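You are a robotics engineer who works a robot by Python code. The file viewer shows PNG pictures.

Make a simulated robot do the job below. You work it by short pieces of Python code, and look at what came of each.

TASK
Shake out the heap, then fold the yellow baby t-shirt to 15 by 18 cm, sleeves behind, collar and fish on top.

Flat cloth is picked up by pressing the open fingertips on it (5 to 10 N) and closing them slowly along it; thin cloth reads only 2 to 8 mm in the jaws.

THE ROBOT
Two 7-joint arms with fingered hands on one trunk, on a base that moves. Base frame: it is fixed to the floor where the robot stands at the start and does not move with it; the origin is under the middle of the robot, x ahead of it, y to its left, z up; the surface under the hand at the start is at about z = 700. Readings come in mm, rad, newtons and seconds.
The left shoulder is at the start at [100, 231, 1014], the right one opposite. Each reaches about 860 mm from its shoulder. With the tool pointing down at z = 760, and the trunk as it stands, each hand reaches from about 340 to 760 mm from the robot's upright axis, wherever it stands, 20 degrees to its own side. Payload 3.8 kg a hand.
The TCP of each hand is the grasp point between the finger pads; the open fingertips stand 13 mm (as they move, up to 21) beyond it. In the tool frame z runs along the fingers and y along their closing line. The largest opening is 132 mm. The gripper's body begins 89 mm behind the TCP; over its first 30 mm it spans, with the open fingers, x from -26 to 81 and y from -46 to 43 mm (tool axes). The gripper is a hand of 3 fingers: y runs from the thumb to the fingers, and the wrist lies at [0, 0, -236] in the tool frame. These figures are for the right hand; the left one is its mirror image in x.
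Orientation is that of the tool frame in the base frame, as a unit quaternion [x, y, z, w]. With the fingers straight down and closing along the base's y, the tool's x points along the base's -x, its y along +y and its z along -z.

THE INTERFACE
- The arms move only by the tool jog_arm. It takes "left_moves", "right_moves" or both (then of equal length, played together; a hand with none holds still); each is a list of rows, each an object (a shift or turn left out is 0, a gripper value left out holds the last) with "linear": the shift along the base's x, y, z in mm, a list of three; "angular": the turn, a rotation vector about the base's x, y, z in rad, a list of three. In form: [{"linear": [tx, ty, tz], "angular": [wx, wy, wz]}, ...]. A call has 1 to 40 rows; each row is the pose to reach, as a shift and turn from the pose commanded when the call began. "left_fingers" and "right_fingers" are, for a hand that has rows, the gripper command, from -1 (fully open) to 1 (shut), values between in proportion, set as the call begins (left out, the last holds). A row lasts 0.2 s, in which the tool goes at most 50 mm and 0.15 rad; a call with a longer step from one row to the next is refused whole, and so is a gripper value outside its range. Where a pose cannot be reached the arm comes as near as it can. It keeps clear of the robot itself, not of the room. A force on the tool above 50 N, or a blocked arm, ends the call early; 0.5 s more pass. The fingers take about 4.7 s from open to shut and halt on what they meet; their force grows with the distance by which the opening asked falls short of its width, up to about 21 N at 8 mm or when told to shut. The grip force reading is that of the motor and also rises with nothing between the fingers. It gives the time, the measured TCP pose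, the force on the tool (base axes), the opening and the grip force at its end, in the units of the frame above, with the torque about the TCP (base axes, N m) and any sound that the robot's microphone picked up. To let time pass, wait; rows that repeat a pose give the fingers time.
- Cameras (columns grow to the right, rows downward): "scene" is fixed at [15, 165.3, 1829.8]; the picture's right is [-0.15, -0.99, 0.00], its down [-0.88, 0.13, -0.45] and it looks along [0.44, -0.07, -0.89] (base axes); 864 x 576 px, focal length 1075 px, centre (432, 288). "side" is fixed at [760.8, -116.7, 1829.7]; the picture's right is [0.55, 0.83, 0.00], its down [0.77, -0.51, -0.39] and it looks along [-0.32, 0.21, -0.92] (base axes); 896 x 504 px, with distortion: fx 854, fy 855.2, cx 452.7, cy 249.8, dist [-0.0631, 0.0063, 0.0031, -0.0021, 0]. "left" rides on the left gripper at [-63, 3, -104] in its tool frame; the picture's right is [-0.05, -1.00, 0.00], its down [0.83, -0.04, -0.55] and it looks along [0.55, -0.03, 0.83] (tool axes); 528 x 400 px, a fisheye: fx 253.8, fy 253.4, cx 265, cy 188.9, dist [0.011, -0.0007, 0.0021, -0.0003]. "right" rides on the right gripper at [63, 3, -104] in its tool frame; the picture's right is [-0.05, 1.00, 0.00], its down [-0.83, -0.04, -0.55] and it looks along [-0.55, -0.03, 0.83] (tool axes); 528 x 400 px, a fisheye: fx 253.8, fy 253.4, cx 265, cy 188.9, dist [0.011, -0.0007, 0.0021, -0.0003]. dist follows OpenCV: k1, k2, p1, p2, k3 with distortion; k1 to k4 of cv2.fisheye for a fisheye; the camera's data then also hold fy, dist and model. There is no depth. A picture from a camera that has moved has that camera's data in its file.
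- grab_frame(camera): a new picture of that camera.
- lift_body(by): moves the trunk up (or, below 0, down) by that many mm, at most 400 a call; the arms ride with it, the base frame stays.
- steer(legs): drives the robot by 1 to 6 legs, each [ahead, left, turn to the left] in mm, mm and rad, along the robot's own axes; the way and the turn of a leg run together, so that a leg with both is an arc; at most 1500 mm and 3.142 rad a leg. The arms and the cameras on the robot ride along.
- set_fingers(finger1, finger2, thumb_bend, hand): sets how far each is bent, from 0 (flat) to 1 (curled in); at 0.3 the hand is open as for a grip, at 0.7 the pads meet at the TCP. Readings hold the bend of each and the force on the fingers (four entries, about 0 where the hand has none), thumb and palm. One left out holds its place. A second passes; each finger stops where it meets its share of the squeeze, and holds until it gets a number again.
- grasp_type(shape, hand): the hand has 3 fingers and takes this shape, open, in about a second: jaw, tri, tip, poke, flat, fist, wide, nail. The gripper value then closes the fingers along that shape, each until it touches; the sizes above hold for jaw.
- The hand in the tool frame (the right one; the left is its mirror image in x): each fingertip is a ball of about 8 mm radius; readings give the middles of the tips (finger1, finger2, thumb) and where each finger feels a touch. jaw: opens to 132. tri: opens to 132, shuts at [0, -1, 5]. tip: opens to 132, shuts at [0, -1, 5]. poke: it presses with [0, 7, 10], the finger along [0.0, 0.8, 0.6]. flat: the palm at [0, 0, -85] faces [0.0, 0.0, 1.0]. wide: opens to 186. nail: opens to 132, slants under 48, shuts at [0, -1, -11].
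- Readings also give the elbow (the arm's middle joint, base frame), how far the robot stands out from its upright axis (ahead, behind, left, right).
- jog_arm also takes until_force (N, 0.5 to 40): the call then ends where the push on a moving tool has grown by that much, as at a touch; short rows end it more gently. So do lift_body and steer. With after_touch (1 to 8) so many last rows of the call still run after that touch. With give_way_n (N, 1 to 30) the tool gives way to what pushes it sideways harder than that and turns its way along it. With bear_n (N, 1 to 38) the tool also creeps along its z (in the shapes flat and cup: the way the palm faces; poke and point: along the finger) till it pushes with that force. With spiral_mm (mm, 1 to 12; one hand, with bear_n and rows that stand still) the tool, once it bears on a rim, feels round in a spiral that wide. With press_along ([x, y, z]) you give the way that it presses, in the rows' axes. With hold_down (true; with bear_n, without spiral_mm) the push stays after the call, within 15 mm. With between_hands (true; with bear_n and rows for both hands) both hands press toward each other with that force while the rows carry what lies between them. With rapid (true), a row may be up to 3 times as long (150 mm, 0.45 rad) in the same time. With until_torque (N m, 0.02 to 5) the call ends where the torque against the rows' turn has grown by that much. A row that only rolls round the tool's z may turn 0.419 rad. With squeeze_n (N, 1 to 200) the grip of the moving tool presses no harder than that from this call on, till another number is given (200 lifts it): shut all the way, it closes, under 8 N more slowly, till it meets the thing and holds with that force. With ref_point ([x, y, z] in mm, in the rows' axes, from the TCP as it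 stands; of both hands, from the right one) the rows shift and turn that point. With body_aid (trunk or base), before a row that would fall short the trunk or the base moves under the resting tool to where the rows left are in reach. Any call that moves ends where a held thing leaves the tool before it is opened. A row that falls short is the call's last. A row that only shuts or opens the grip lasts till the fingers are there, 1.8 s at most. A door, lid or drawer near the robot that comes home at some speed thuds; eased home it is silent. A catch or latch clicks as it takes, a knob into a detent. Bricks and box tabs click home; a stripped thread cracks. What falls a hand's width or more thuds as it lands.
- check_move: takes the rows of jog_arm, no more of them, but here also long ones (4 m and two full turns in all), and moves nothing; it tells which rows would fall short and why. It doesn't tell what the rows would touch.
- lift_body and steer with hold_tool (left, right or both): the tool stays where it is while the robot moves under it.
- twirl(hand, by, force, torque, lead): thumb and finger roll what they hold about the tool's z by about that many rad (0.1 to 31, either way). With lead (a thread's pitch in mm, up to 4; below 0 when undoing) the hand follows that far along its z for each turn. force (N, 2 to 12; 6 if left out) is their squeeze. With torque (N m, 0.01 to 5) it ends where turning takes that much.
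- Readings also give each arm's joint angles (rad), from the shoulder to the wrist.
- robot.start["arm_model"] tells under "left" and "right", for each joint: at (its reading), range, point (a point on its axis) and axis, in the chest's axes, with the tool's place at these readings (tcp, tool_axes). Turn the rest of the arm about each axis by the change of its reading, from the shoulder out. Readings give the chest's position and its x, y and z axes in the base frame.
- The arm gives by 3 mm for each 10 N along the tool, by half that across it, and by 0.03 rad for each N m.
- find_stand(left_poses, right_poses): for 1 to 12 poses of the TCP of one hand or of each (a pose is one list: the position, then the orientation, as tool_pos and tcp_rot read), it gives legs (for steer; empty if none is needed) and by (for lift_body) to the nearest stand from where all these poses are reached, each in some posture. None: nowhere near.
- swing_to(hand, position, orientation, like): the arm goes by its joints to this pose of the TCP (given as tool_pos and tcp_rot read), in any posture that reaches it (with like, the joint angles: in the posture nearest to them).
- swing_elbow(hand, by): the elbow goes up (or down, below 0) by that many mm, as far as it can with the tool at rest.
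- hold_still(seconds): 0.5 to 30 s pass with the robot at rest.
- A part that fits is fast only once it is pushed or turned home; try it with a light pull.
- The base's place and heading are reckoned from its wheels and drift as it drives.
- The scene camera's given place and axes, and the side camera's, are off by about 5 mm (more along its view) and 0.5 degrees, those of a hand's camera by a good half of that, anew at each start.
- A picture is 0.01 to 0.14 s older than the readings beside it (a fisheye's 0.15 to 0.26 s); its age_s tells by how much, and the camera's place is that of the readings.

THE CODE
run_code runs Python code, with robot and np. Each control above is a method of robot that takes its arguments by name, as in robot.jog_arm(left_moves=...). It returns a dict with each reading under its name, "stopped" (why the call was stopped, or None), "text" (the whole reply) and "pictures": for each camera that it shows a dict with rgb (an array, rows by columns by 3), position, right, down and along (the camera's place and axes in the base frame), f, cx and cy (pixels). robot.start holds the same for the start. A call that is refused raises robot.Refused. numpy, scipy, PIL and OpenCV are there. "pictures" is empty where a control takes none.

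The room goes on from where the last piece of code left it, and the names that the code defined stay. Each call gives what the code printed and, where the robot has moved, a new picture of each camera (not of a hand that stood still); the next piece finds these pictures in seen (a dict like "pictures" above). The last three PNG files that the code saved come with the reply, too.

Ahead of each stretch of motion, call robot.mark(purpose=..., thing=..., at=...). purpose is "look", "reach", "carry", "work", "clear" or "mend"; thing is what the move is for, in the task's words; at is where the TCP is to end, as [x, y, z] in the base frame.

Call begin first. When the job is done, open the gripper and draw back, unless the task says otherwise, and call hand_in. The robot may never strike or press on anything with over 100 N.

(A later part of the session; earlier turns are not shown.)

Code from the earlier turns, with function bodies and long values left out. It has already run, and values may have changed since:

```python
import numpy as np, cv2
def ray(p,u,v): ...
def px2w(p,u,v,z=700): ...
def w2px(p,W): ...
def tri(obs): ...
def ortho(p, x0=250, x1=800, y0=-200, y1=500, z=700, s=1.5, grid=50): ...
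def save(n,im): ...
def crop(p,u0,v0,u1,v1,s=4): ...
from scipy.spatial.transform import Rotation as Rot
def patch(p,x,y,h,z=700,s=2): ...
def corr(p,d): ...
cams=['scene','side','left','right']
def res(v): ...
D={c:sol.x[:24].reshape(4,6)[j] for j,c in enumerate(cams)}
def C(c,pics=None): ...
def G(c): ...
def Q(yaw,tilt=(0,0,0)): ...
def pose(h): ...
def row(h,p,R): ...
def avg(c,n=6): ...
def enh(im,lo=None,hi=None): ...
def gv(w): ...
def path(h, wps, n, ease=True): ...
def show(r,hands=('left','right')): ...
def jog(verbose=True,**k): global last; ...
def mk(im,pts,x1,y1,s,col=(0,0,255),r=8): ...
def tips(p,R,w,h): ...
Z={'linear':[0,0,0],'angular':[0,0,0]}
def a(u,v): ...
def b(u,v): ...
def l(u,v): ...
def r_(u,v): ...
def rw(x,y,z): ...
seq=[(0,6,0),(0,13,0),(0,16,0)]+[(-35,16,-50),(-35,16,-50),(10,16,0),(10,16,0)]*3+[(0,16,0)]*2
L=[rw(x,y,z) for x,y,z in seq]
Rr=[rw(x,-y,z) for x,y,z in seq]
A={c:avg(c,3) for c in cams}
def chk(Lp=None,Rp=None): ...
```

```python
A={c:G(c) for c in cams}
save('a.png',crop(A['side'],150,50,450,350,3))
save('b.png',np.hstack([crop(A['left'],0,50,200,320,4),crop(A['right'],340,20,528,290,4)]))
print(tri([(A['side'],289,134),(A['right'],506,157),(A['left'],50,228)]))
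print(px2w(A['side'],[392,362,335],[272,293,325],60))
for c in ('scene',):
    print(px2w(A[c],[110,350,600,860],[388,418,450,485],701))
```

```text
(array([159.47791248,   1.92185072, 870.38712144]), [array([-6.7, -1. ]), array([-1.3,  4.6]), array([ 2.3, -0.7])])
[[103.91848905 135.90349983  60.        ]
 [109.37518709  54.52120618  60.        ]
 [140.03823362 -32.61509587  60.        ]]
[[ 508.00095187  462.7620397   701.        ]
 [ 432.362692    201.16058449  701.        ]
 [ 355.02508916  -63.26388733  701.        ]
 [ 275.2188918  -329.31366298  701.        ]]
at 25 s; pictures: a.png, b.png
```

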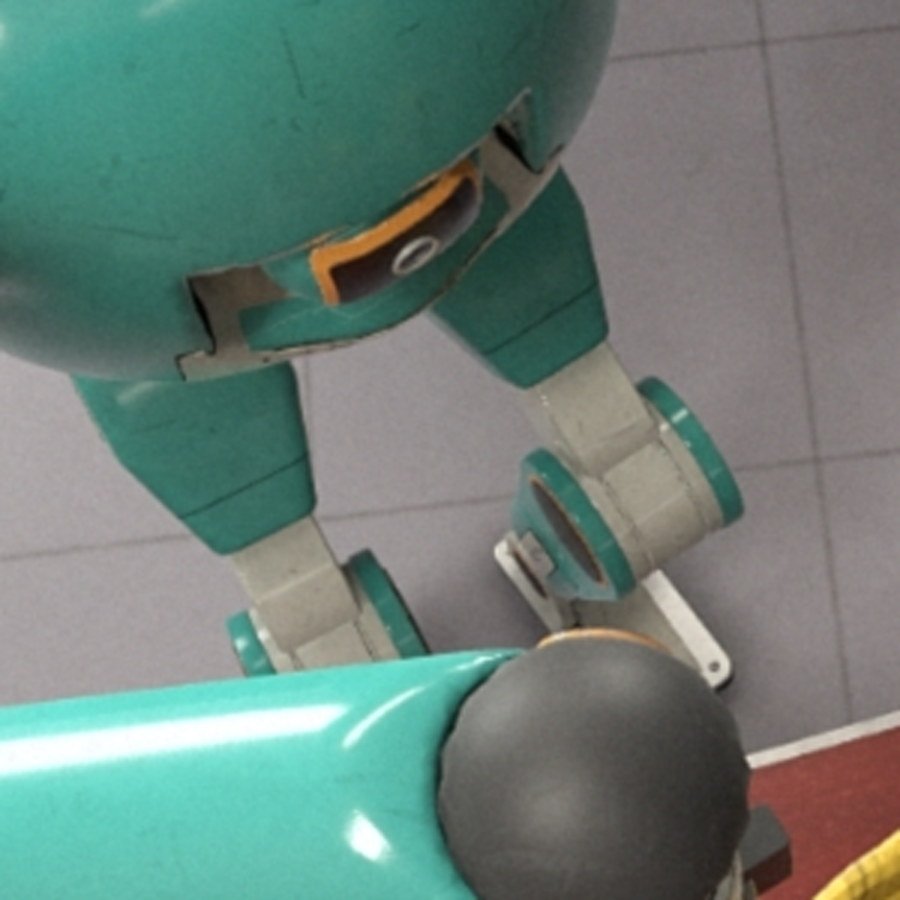

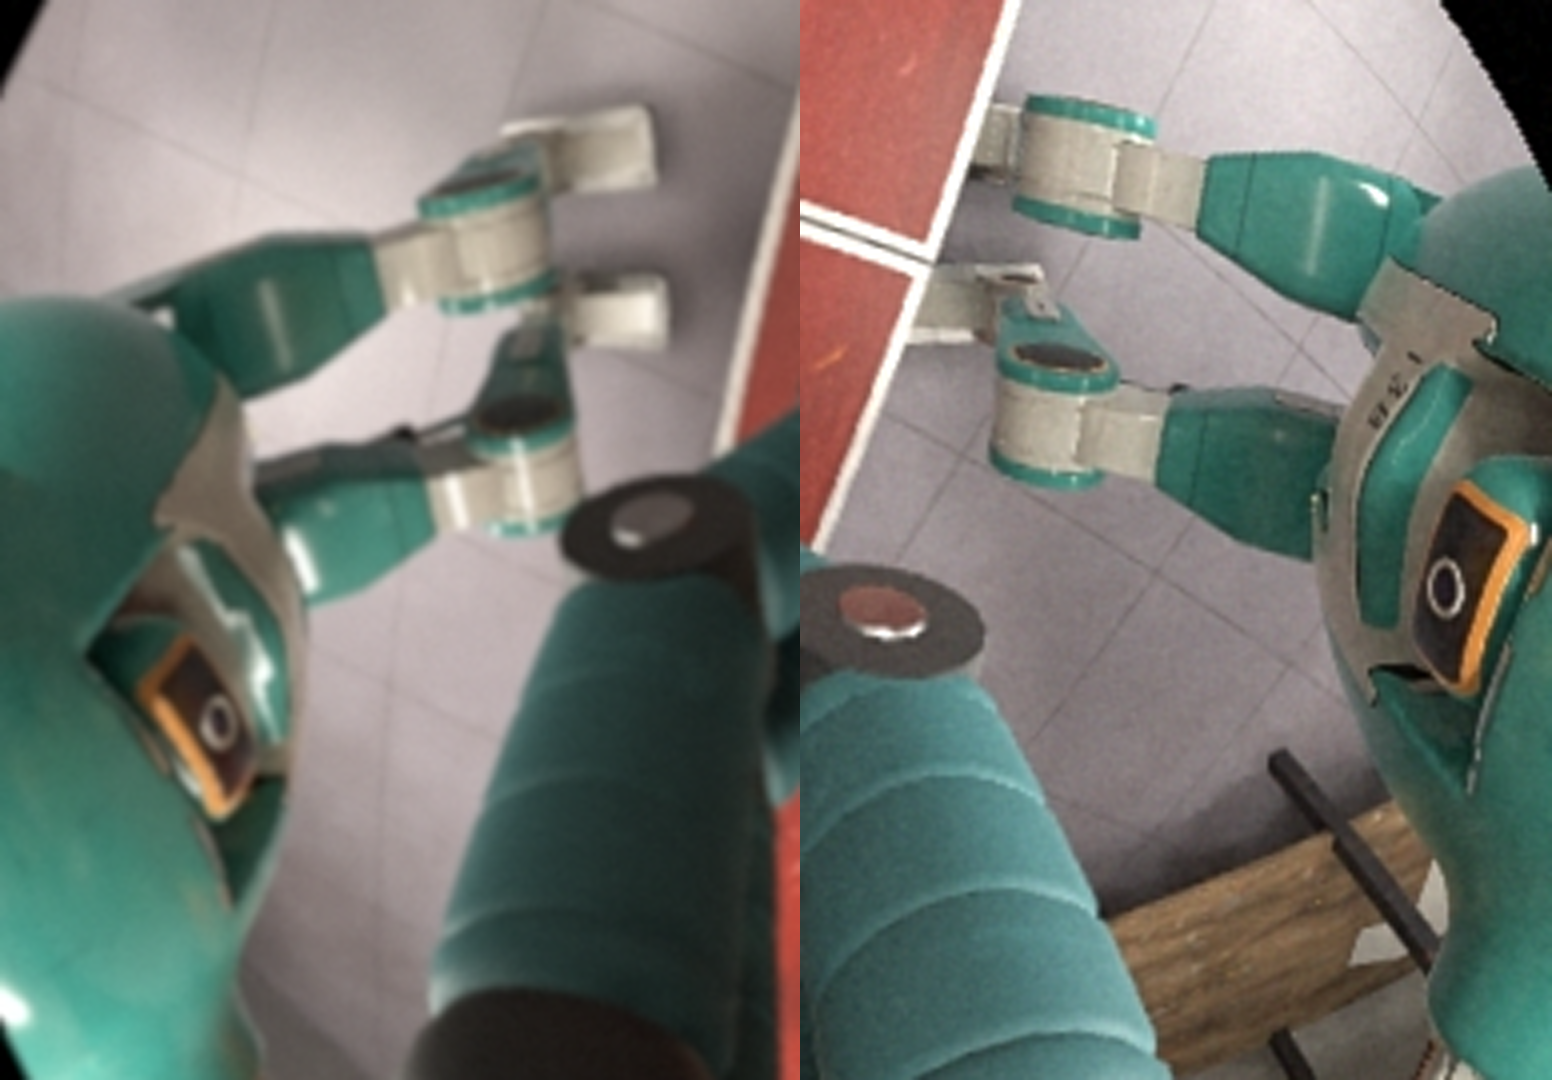

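```python
for H in(340,370,400):
    print('hem',H)
    print(' left side');chk([([H+230,200,850],90),([H+230,190,722],90),([H+230,75,830],90),([H+230,-40,725],90)],[([H+15,0,850],90),([H+15,110,722],90),([H+15,75,770],90),([H+15,40,725],90)])
    print(' right side');chk([([H+15,100,850],90),([H+15,-110,722],90),([H+15,-75,770],90),([H+15,-40,725],90)],[([H+230,-200,850],90),([H+230,-190,722],90),([H+230,-75,830],90),([H+230,40,725],90)])
    print(' last');chk([([H+280,80,850],90),([H+290,60,725],90),([H+120,60,880],90),([H-50,60,740],90)],[([H+280,-80,850],90),([H+290,-60,725],90),([H+120,-60,880],90),([H-50,-60,740],90)])
print(px2w(A['side'],[712,815,760],[78,125,10],0))
```

```text
hem 340
 left side
every row is in reach
 right side
every row is in reach
 last
every row is in reach
hem 370
 left side
every row is in reach
 right side
every row is in reach
 last
every row is in reach
hem 400
 left side
every row is in reach
 right side
every row is in reach
 last
every row is in reach
[[ 8.28334996e+01  1.10985738e+03  0.00000000e+00]
 [ 3.33256897e+02  1.23846080e+03 -2.27373675e-13]
 [-1.21778915e+01  1.36278405e+03  0.00000000e+00]]
at 25 s; pictures: scene, side
```

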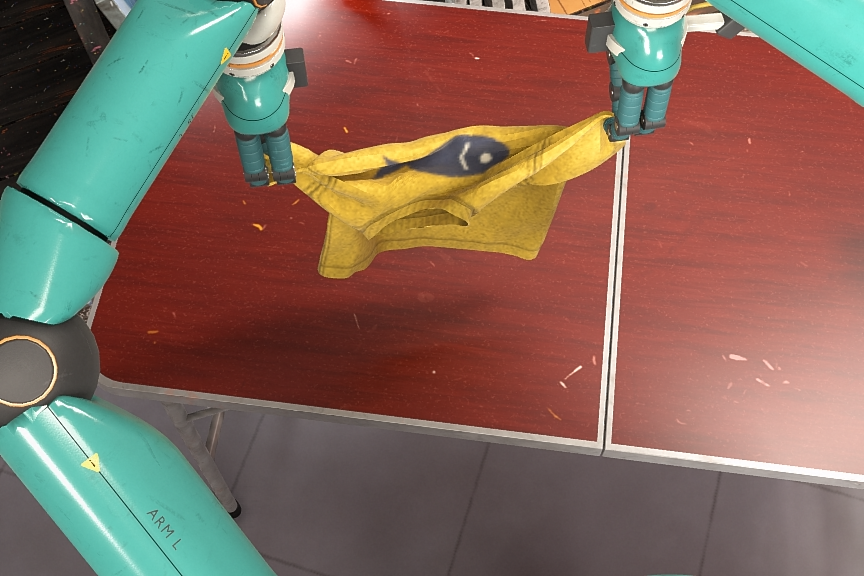

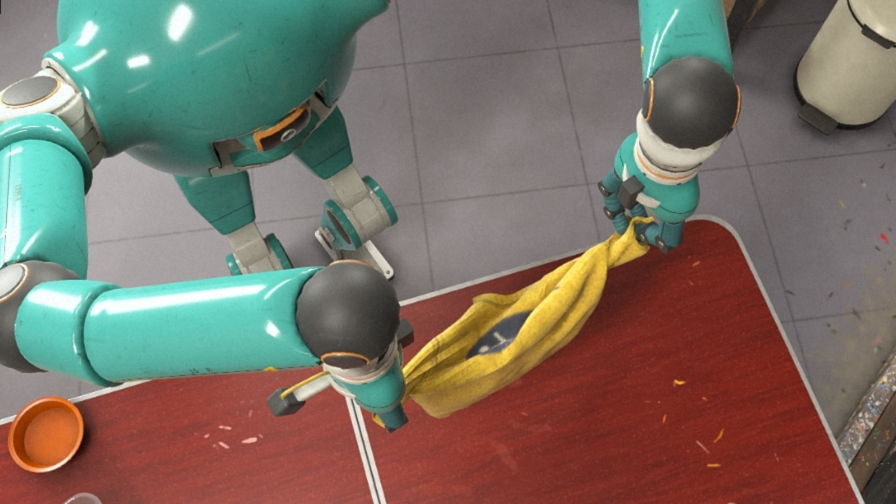

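```python
robot.mark(purpose='carry',thing='the yellow t-shirt to the free part of the table',at=[752,250,1036])
last=robot.steer(legs=[[123,205,-0.286]])
show(last);print(last['robot x, y, heading'],last['stands out'])
```

```text
t 27.4 stopped None
left [751.6, 263.2, 1035.6] F [-0.2, 0.1, -0.4] w 0.0 gf 20.8 tips [[-11.6, 6.4, 4.9], [12.0, 7.3, 2.5], [-0.6, -6.3, 4.2]] ff [0.1, 0.0, 0.1, 0.1, 0.0, 0.0] q [2.717, 1.187, -1.709, 1.309, -1.072, 1.829, 0.695] elb [569.2, 481.2, 1182.9]
right [665.2, -38.3, 1036.5] F [0.2, 0.3, -0.1] w 0.0 gf 21.1 tips [[12.0, 2.1, 6.2], [-12.3, 3.8, 5.0], [-0.1, -8.2, 4.8]] ff [0.0, 0.0, 0.0, 0.1, 0.0, 0.0] q [2.56, 0.834, -1.344, 1.164, 1.944, -1.927, -2.175] elb [436.2, -191.9, 1160.9]
[147.1, 193.0, -0.276] [620.0, 290.0, 470.0, 360.0]
at 27 s; pictures: scene, right, left, side
```

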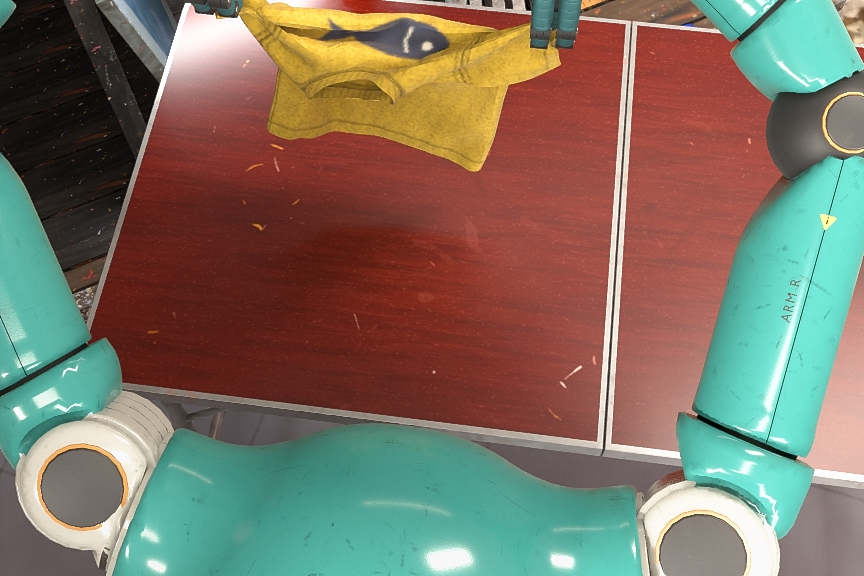

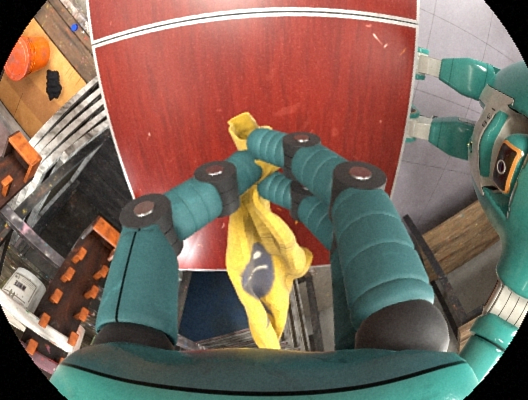

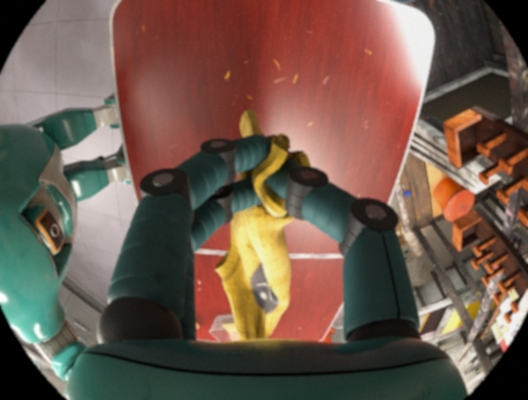

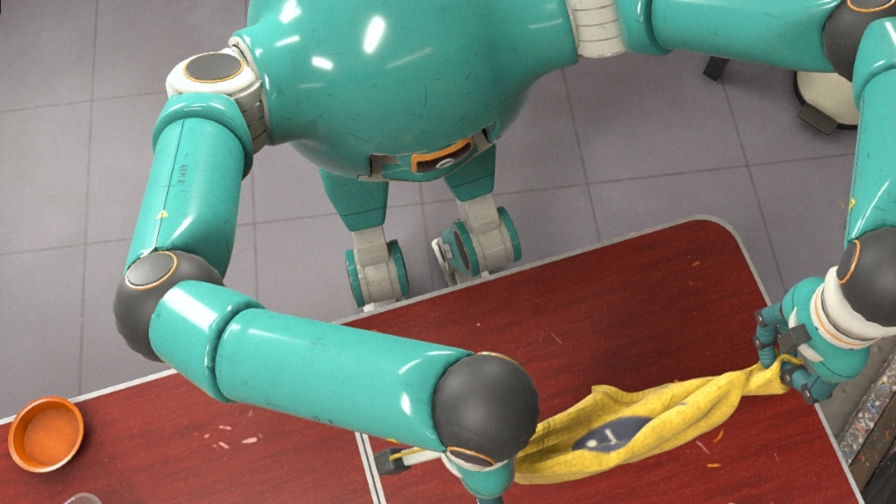

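```python
O=np.array([147.1,193.0]);TH=-0.28;Rz=Rot.from_rotvec([0,0,TH])
def W(u,v,z): return Rz.apply([u,v,0])+[O[0],O[1],z]
def UV(p):
    p=np.atleast_2d(np.array(p,float));q=Rz.inv().apply(p-[O[0],O[1],0]);return q[0] if len(q)==1 else q
def QW(yaw,tilt=(0,0,0)): return Rz*Q(yaw,tilt)
def orthoW(p,u0=250,u1=800,v0=-280,v1=280,z=705,s=2,grid=20,lab=2):
    q=dict(p);Ri=Rz.inv()
    for k in('right','down','along'): q[k]=Ri.apply(np.array(p[k],float))
    q['position']=UV(p['position'])
    return ortho(q,u0,u1,v0,v1,z,s,grid)
def both(wps,n,**k):
    L=path('left',[w[0] for w in wps],n);Rr=path('right',[w[1] for w in wps],n)
    return L,Rr
def ck(**k):
    t=robot.check_move(**k)['text'];t='\n'.join(x for x in t.split('\n') if 'fingertips' not in x);print(t);return 'every row is in reach' in t
def sym(u,c,hw,z,yaw=90): return ((W(u,c+hw,z),QW(yaw)),(W(u,c-hw,z),QW(yaw)))
robot.mark(purpose='carry',thing='lay the yellow t-shirt out on the table',at=[float(x) for x in W(465,180,732)])
L,Rr=both([sym(625,40,158,1000),sym(635,25,160,950),sym(560,15,163,860),sym(460,15,165,800),sym(450,15,165,775),sym(468,15,165,734)],30)
if ck(left_moves=L,right_moves=Rr): jog(left_moves=L,right_moves=Rr)
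A={c:G(c) for c in cams}
save('a.png',np.hstack([orthoW(A['scene'],s=1.6,grid=40),orthoW(A['side'],s=1.6,grid=40)]))
```

```text
every row is in reach
t 34.2 stopped None
left [646.3, 236.9, 734.1] F [-0.2, 0.2, 0.1] w 0.0 gf 21.0 tips [[-11.6, 6.4, 4.9], [12.0, 7.3, 2.5], [-0.6, -6.3, 4.2]] ff [0.0, 0.0, 0.0, 0.0, 0.1, 0.0] q [2.327, 1.244, -1.888, 2.065, -1.449, 1.136, 1.23] elb [601.0, 508.2, 1090.9]
right [555.2, -80.1, 733.8] F [0.1, 0.1, 0.1] w 0.0 gf 21.0 tips [[12.0, 2.1, 6.2], [-12.3, 3.8, 5.0], [-0.1, -8.2, 4.8]] ff [0.1, 0.1, 0.0, 0.1, 0.1, 0.0] q [2.033, 1.189, -1.491, 2.046, 1.595, -1.363, -1.829] elb [381.0, -314.0, 1031.8]
at 34 s; pictures: scene, right, left, side, a.png
```

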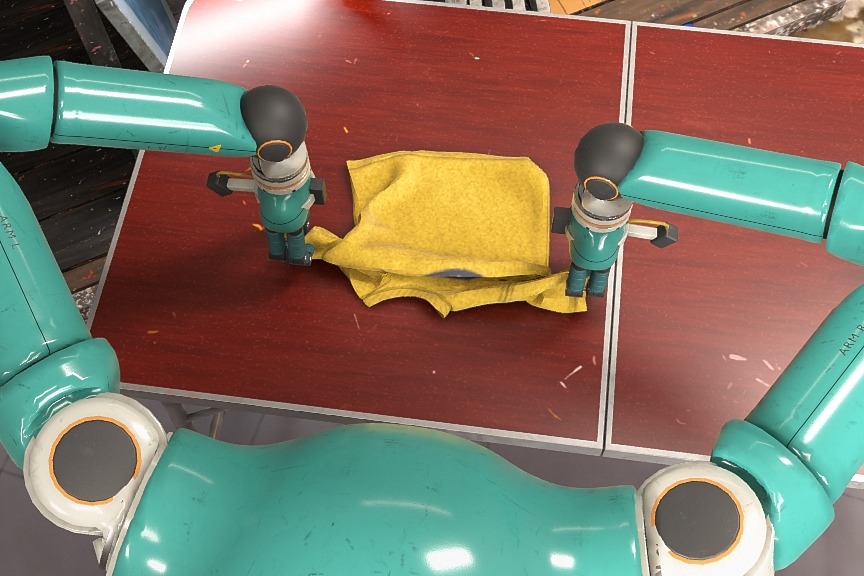

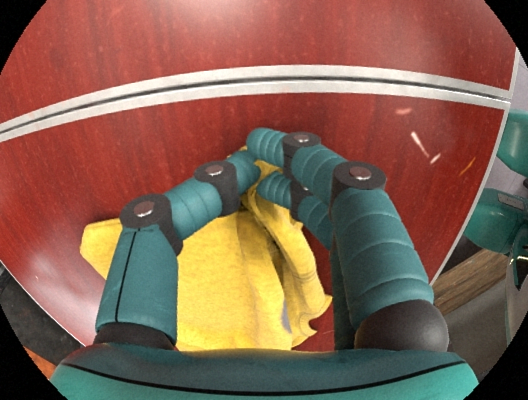

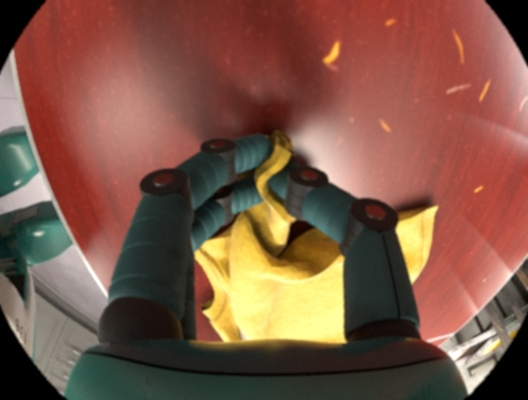

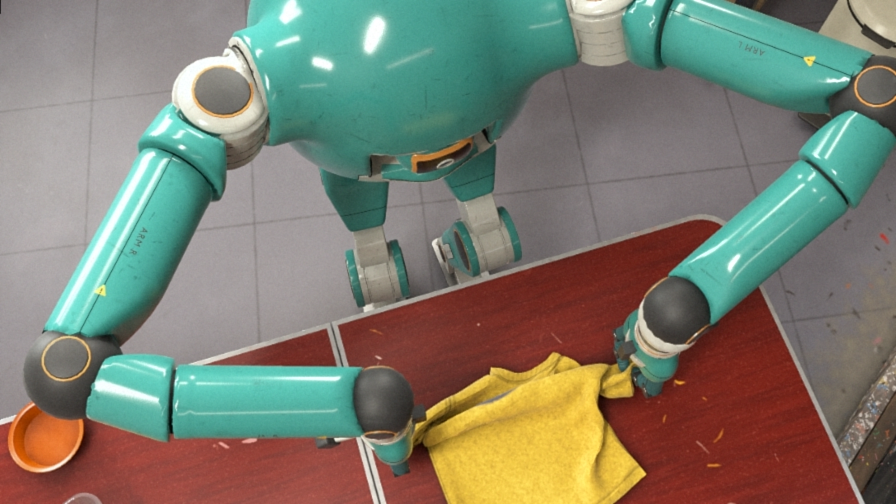

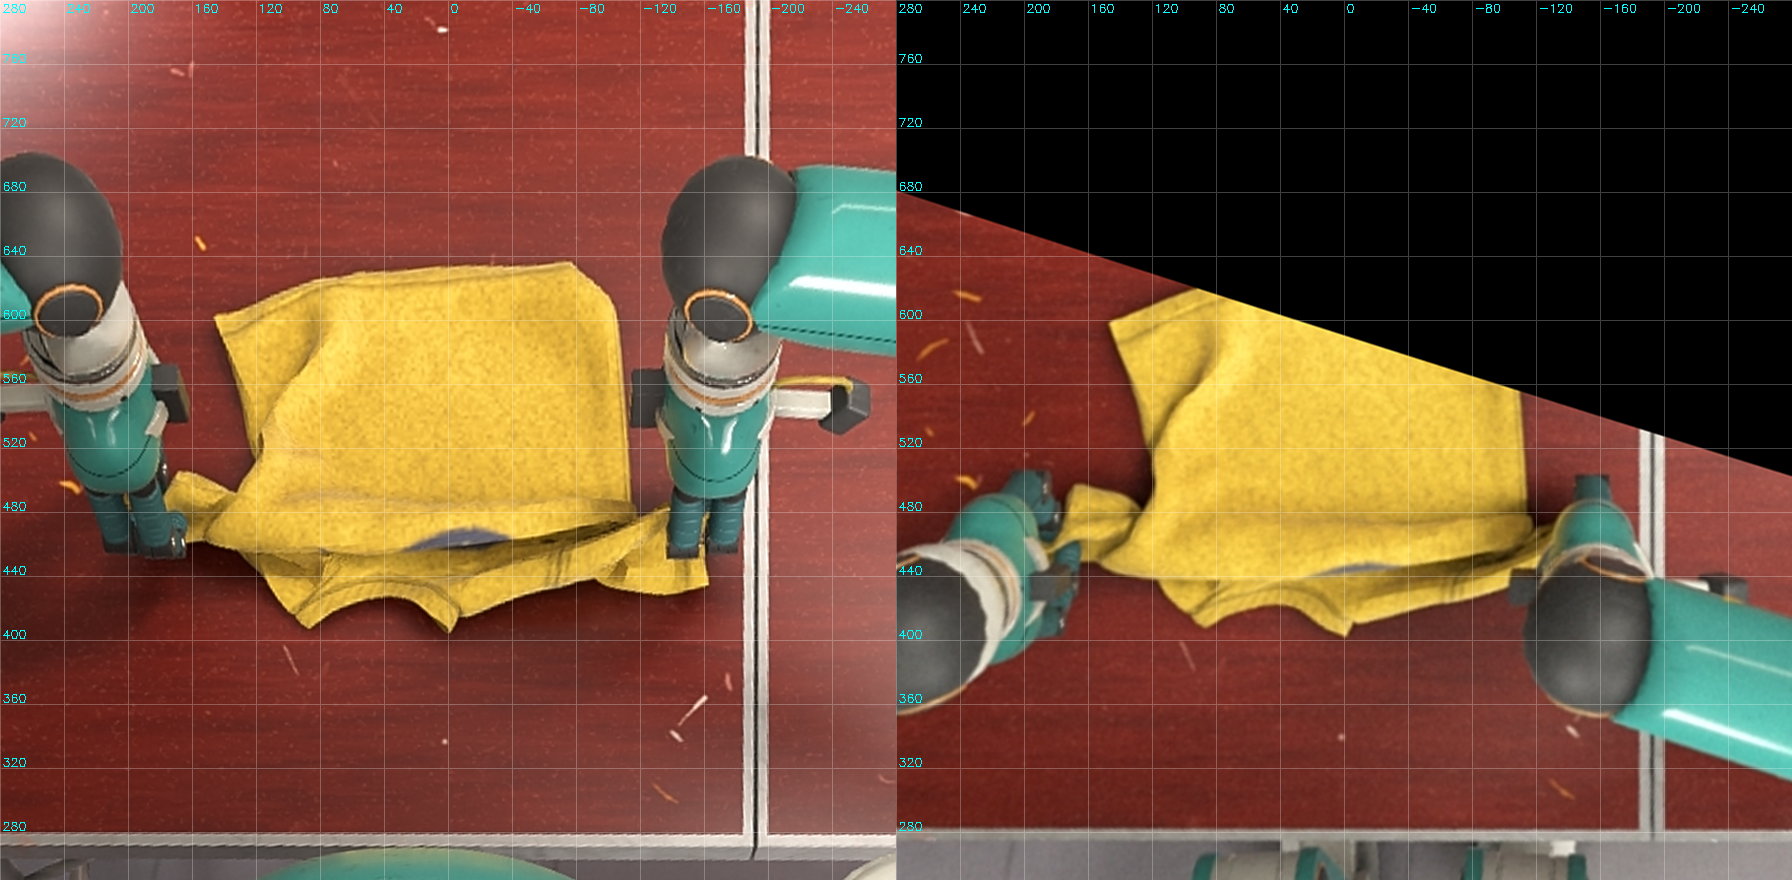

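```python
robot.mark(purpose='clear',thing='sleeves of the yellow t-shirt',at=[float(x) for x in W(480,185,800)])
L0=path('left',[(W(490,178,736),None)],6);R0=path('right',[(W(468,-150,735),None)],6)
jog(left_moves=L0+[L0[-1]]*2,right_moves=R0+[R0[-1]]*2,left_fingers=gv(36),right_fingers=gv(36))
L,Rr=path('left',[(W(488,185,805),None)],5),path('right',[(W(460,-155,805),None)],5)
jog(left_moves=L,right_moves=Rr)
A={c:G(c) for c in cams}
save('a.png',np.hstack([orthoW(A['scene'],360,680,-200,220,s=2.2,grid=40),orthoW(A['side'],360,680,-200,220,s=2.2,grid=40)]))
```

```text
t 35.9 stopped None
left [667.6, 228.9, 736.3] F [0.1, 0.6, -0.1] w 37.1 gf 0.0 tips [[-11.4, 26.2, 5.3], [12.1, 26.3, 5.1], [0.1, -27.3, 4.0]] ff [0.0, 0.0, 0.0, 0.0, 0.1, 0.0] q [2.314, 1.215, -1.869, 1.976, -1.415, 1.152, 1.168] elb [606.0, 499.2, 1088.0]
right [556.3, -80.4, 735.2] F [0.1, -0.1, 0.0] w 35.6 gf 0.2 tips [[12.2, 25.8, 5.1], [-13.0, 26.0, 4.8], [-0.7, -28.5, 4.2]] ff [0.0, 0.0, 0.0, 0.1, 0.1, 0.1] q [2.035, 1.19, -1.489, 2.044, 1.597, -1.365, -1.831] elb [381.0, -314.0, 1031.8]
t 37.4 stopped None
left [666.7, 236.0, 804.9] F [-0.3, 0.4, -0.5] w 37.1 gf 0.1 tips [[-11.4, 26.2, 5.3], [12.1, 26.3, 5.1], [-0.1, -27.1, 4.3]] ff [0.1, 0.0, 0.0, 0.0, 0.1, 0.0] q [2.433, 1.286, -1.82, 1.988, -1.295, 1.278, 1.114] elb [588.9, 516.0, 1118.1]
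right [545.8, -83.1, 805.7] F [0.0, 0.0, 0.3] w 35.6 gf 0.1 tips [[12.2, 25.8, 5.1], [-13.0, 26.0, 4.8], [-0.7, -28.5, 4.2]] ff [0.0, 0.0, 0.1, 0.0, 0.1, 0.0] q [2.152, 1.26, -1.424, 2.082, 1.744, -1.468, -1.845] elb [364.9, -320.0, 1067.8]
at 37 s; pictures: scene, right, left, side, a.png
```

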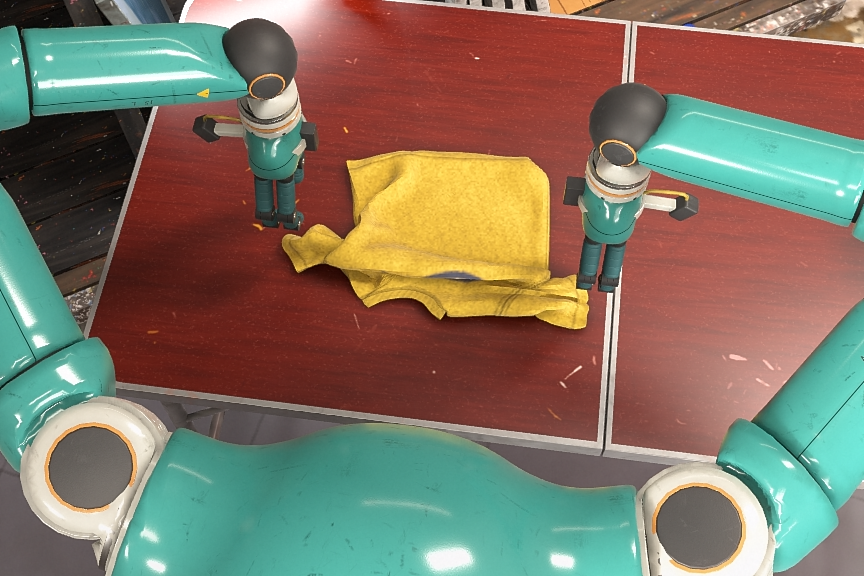

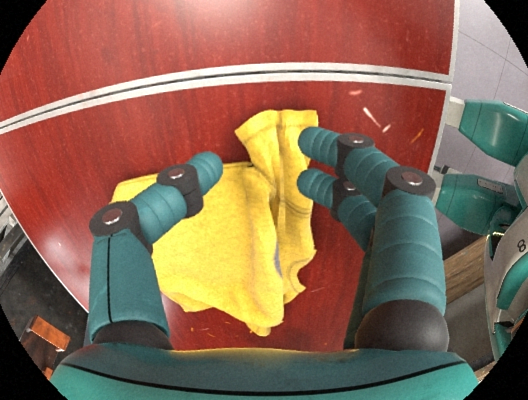

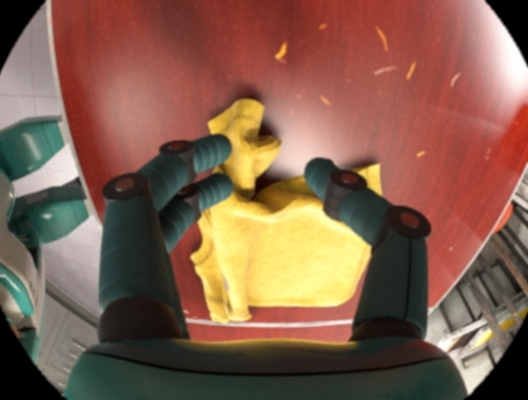

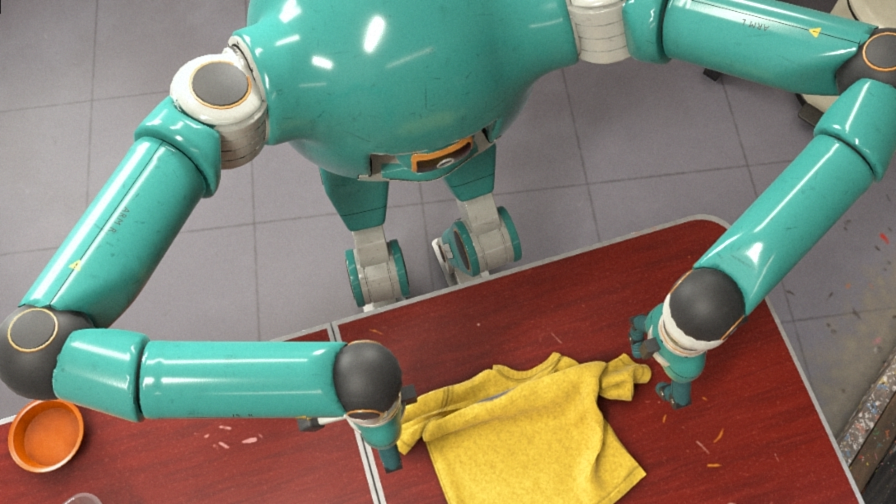

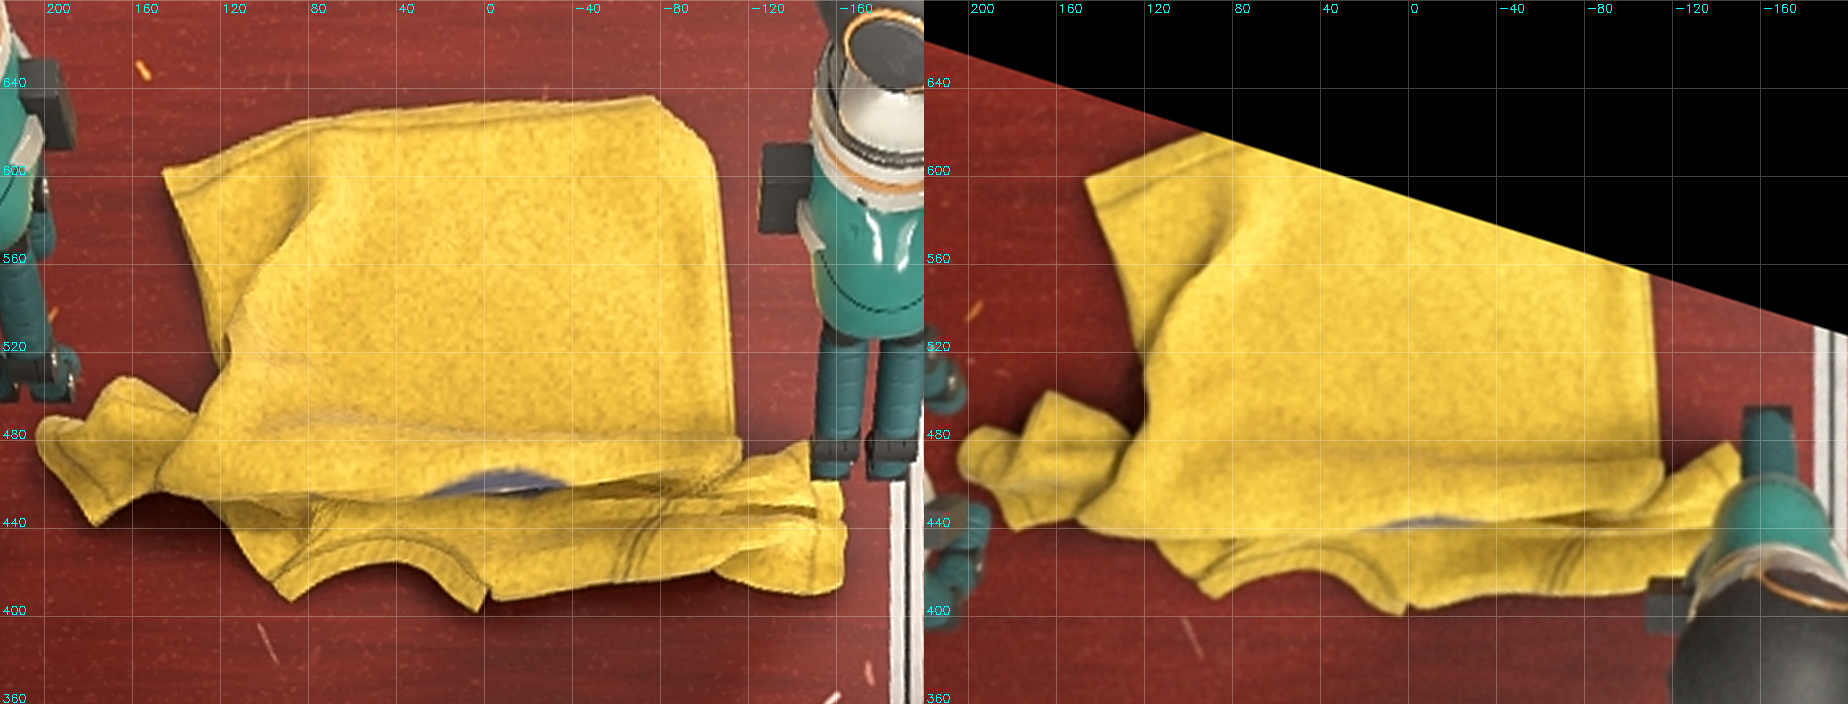

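```python
HC={'left':(-1.7,0.9),'right':(2.7,3.5)}
def C(c,pics=None):
    p=(pics or seen)[c]
    if c in('scene','side'): return corr(p,D[c])
    q=dict(p);q['position']=np.array(p['position'])+HC[c][0]*np.array(p['right'])+HC[c][1]*np.array(p['down']);return q
A={c:avg(c,3) for c in cams}
def offs(h,pts):
    out=[]
    for x,y in pts:
        T=patch(A['scene'],x,y,16,701);I=patch(A[h],x,y,36,701)
        m=cv2.matchTemplate(I,T,cv2.TM_CCOEFF_NORMED);_,v,_,l=cv2.minMaxLoc(m)
        d=Rz.inv().apply([20-l[1]/2,20-l[0]/2,0])
        print(h,(x,y),round(v,2),d[:2].round(1))
offs('left',[(691,282),(571,413),(815,162),(720,238),(775,322)]);offs('right',[(437,-39),(404,-23),(452,-53),(365,-66),(440,-237)])
save('a.png',np.hstack([orthoW(A['left'],380,540,30,230,s=4.5,z=708),orthoW(A['right'],380,540,-170,30,s=4.5,z=708)]))
save('b.png',orthoW(A['scene'],380,540,-170,230,s=4.5,z=708))
```

```text
left (691, 282) 0.92 [-2.2  0.4]
left (571, 413) 1.0 [14.  12.9]
left (815, 162) 0.88 [-3.5  3.2]
left (720, 238) 0.47 [-2.5  1.4]
left (775, 322) 0.12 [-3.4 -4.6]
right (437, -39) 0.95 [2.5 5.9]
right (404, -23) 0.89 [1.8 6.3]
right (452, -53) 0.97 [2.5 5.9]
right (365, -66) 0.78 [1.2 5. ]
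right (440, -237) 0.0 [13.7 24.7]
at 37 s; pictures: a.png, b.png
```

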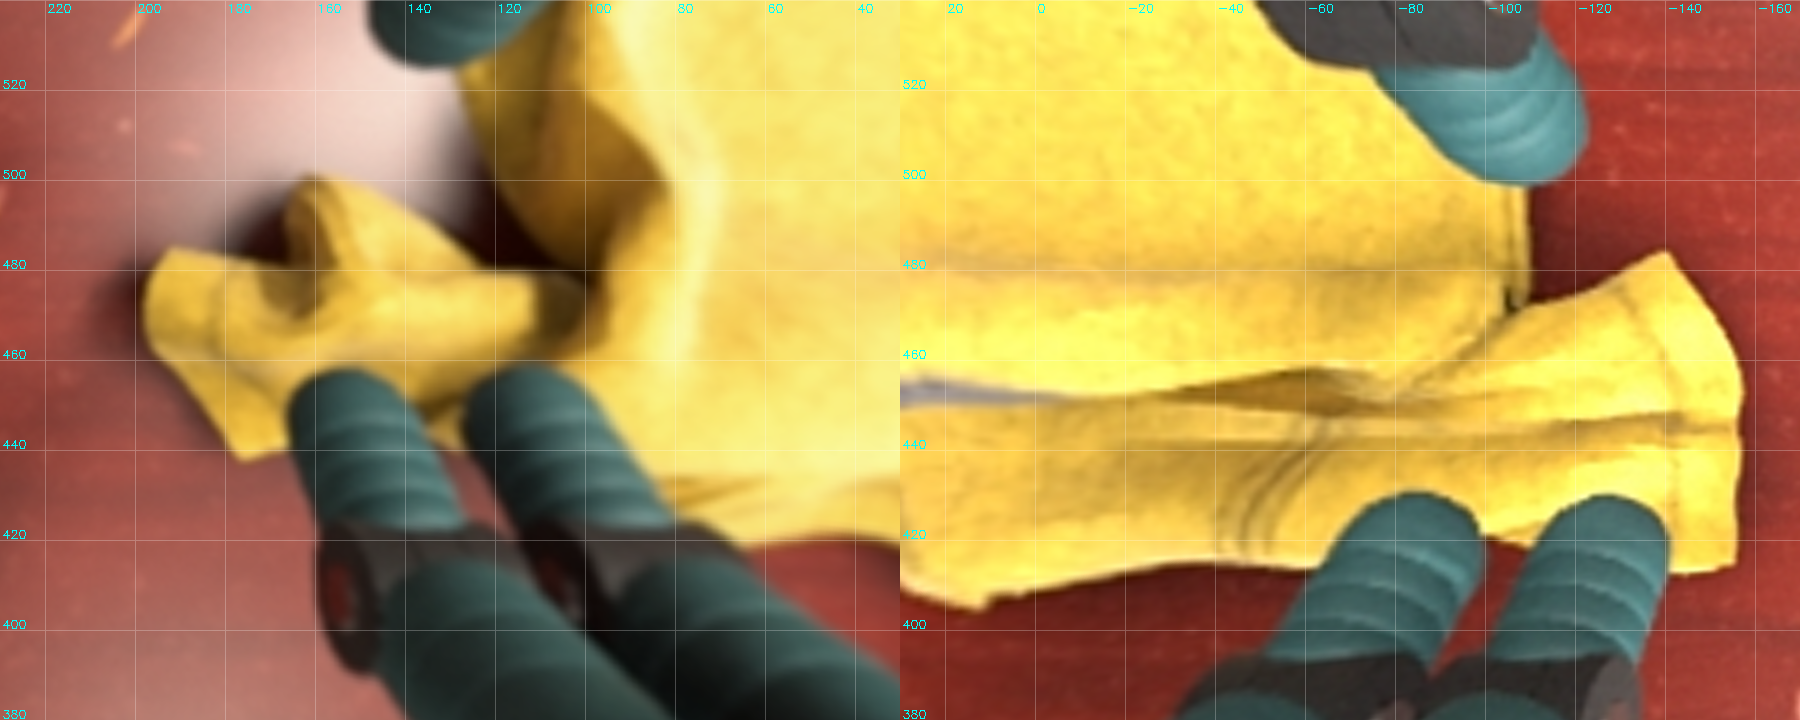

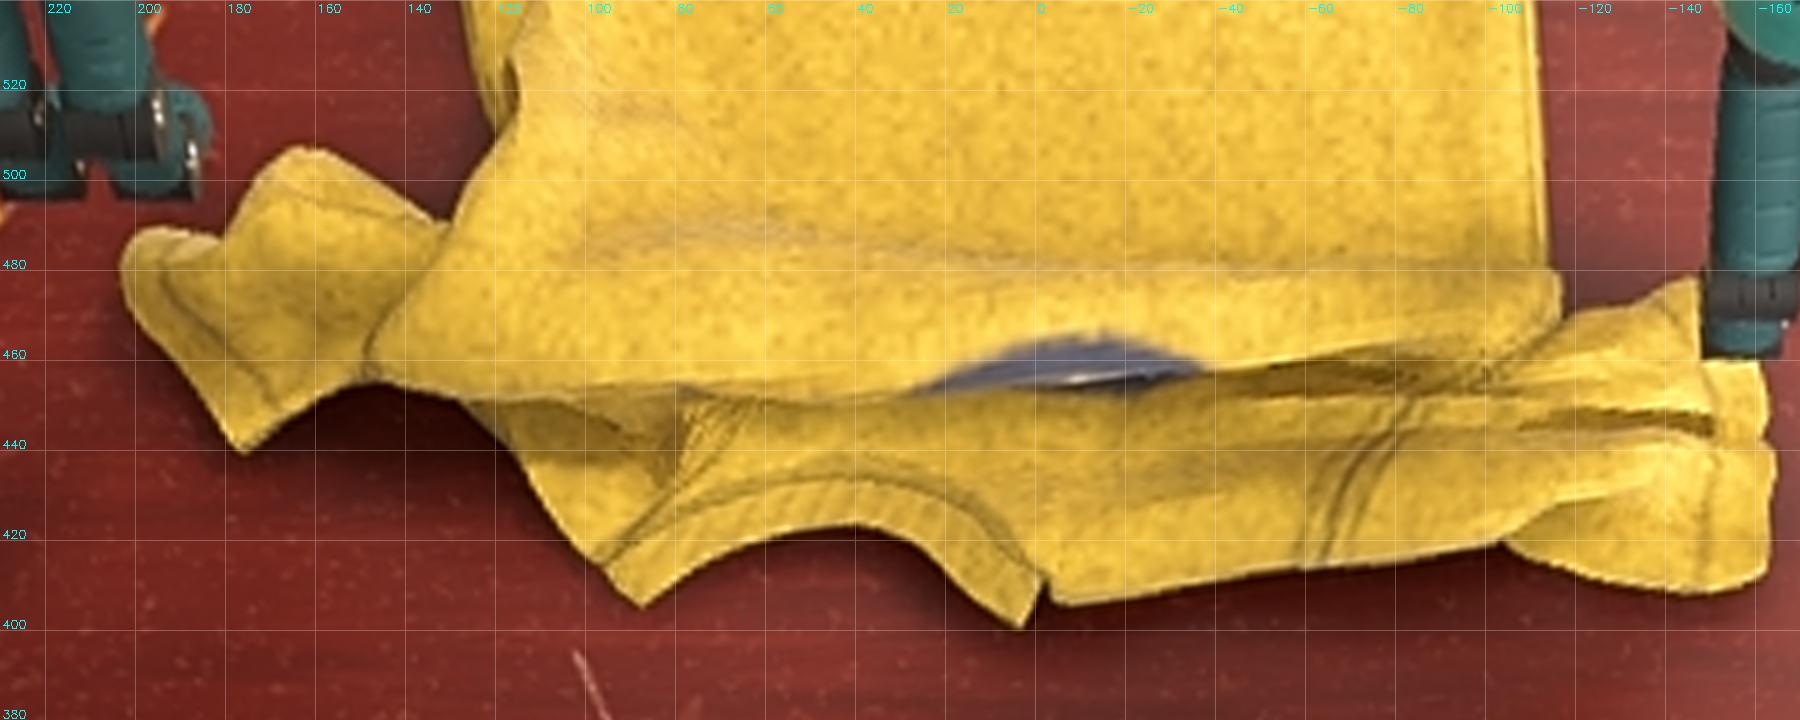

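```python
OFF={'left':np.array([-2.5,1.0]),'right':np.array([2.0,5.5])}
def WA(h,u,v,z): return W(u+OFF[h][0],v+OFF[h][1],z)
def fl(p): return [float(round(x,1)) for x in p]
robot.mark(purpose='reach',thing='shoulders of the yellow t-shirt',at=fl(WA('left',424,99,720)))
L=path('left',[(WA('left',420,125,785),None),(WA('left',405,103,745),None),(WA('left',424,99,724),None)],11)
Rr=path('right',[(WA('right',425,-90,785),None),(WA('right',418,-70,745),None),(WA('right',427,-68,724),None)],11)
if ck(left_moves=L,right_moves=Rr):
    jog(left_moves=L,right_moves=Rr,left_fingers=gv(14),right_fingers=gv(14))
    jog(left_moves=[Z]*4,right_moves=[Z]*4,bear_n=3)
```

```text
every row is in reach
t 40.2 stopped None
left [579.8, 172.4, 723.3] F [-0.1, 0.2, -0.1] w 13.4 gf 0.0 tips [[-11.4, 14.1, 5.2], [11.8, 14.8, 5.2], [0.1, -16.2, 3.4]] ff [0.1, 0.0, 0.1, 0.0, 0.0, 0.0] q [2.332, 1.025, -1.852, 2.147, -1.508, 1.112, 1.553] elb [621.0, 439.0, 1089.1]
right [542.0, 14.0, 722.9] F [-0.1, 0.0, 0.3] w 14.4 gf 0.0 tips [[12.2, 14.6, 5.8], [-11.6, 14.7, 5.0], [0.6, -15.7, 4.0]] ff [0.1, 0.0, 0.0, 0.1, 0.0, 0.1] q [2.089, 0.942, -1.529, 2.066, 1.557, -1.351, -1.552] elb [439.0, -258.0, 1026.2]
t 41.4 stopped None
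left [579.9, 172.2, 719.5] F [0.0, 0.1, 1.1] w 13.4 gf 0.1 tips [[-11.4, 14.1, 5.2], [11.8, 14.8, 5.2], [0.1, -16.2, 3.4]] ff [0.0, 0.1, 0.1, 0.0, 0.0, 0.0] q [2.323, 1.021, -1.854, 2.147, -1.52, 1.108, 1.557] elb [622.1, 438.1, 1087.0]
right [542.2, 14.1, 719.6] F [0.3, -0.4, 3.0] w 14.5 gf 0.0 tips [[12.2, 14.6, 5.8], [-11.6, 14.7, 5.0], [0.6, -15.7, 4.0]] ff [0.0, 0.0, 0.0, 0.0, 0.0, 0.1] q [2.082, 0.939, -1.532, 2.066, 1.548, -1.347, -1.55] elb [439.0, -258.1, 1023.2]
at 41 s; pictures: scene, right, left, side
```

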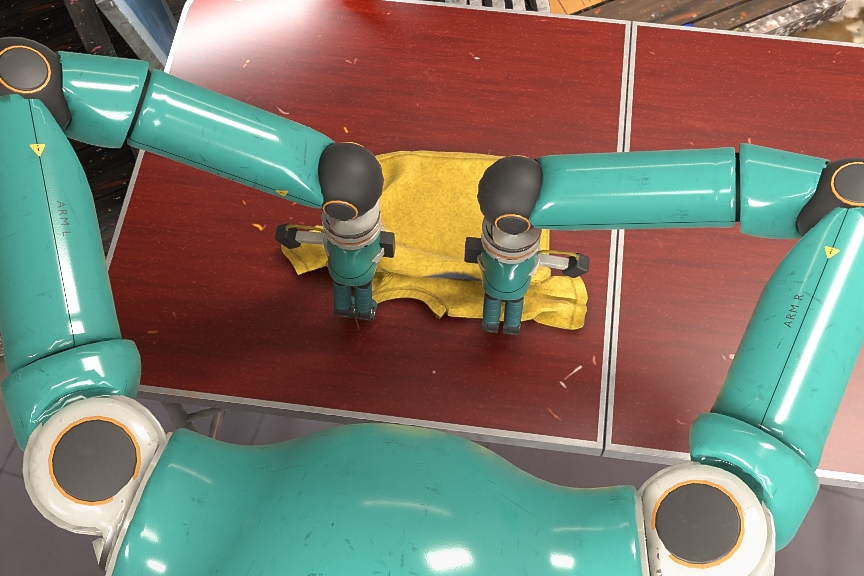

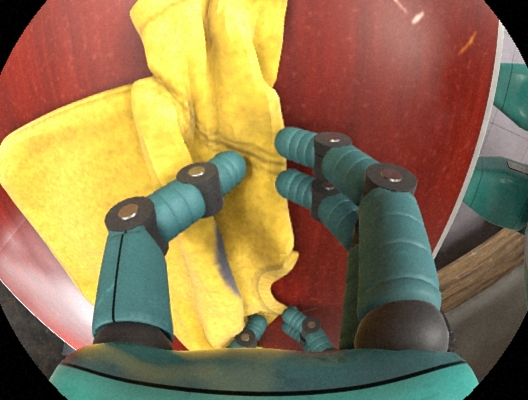

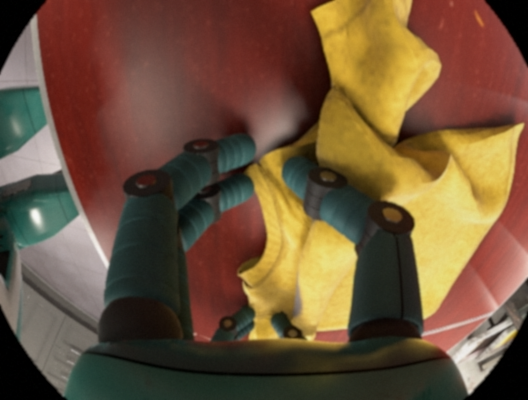

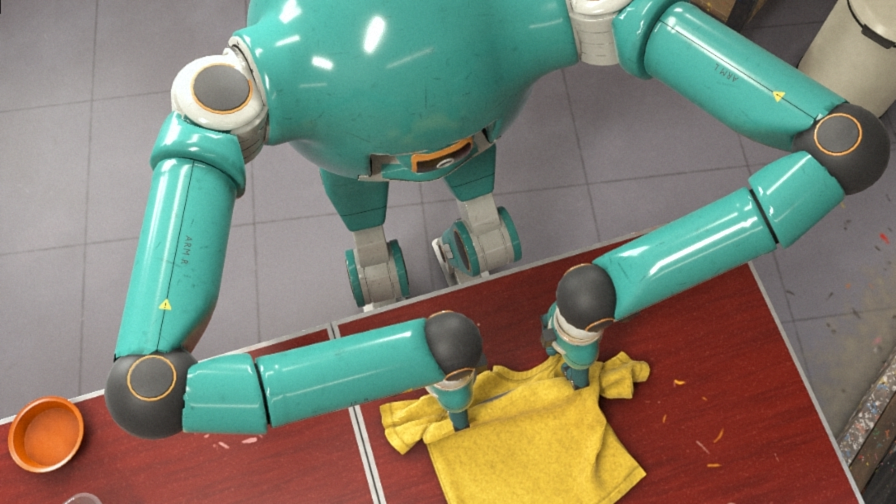

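```python
robot.mark(purpose='work',thing='smooth the pleat out of the yellow t-shirt',at=fl(WA('left',332,100,719)))
zl,zr=pose('left')[0][2],pose('right')[0][2]
L=[Z]*2+path('left',[(WA('left',332,100,zl),None)],10);Rr=[Z]*2+path('right',[(WA('right',352,-72,zr),None)],10)
if ck(left_moves=L,right_moves=Rr): jog(left_moves=L,right_moves=Rr,bear_n=4)
A={c:G(c) for c in cams}
save('a.png',np.hstack([orthoW(A['scene'],290,680,-200,220,s=2.2,grid=40),orthoW(A['side'],290,680,-200,220,s=2.2,grid=40)]))
```

```text
every row is in reach
t 44.3 stopped None
left [492.0, 199.1, 718.7] F [1.0, -0.3, 4.7] w 12.8 gf 0.0 tips [[-11.4, 14.1, 5.2], [11.8, 14.8, 5.2], [-0.5, -15.2, 3.6]] ff [0.0, 0.0, 0.2, 0.0, 0.1, 0.0] q [2.314, 1.009, -1.836, 2.452, -1.674, 1.129, 1.913] elb [623.0, 435.0, 1085.0]
right [468.8, 31.1, 718.6] F [0.8, -0.2, 2.6] w 15.1 gf 5.1 tips [[12.0, 13.7, 4.8], [-12.3, 15.1, 4.5], [0.3, -15.7, 2.4]] ff [0.1, 0.1, 0.1, 0.0, 0.1, 0.0] q [2.068, 0.937, -1.531, 2.32, 1.478, -1.365, -1.29] elb [439.0, -258.0, 1019.0]
at 45 s; pictures: scene, right, left, side, a.png
```

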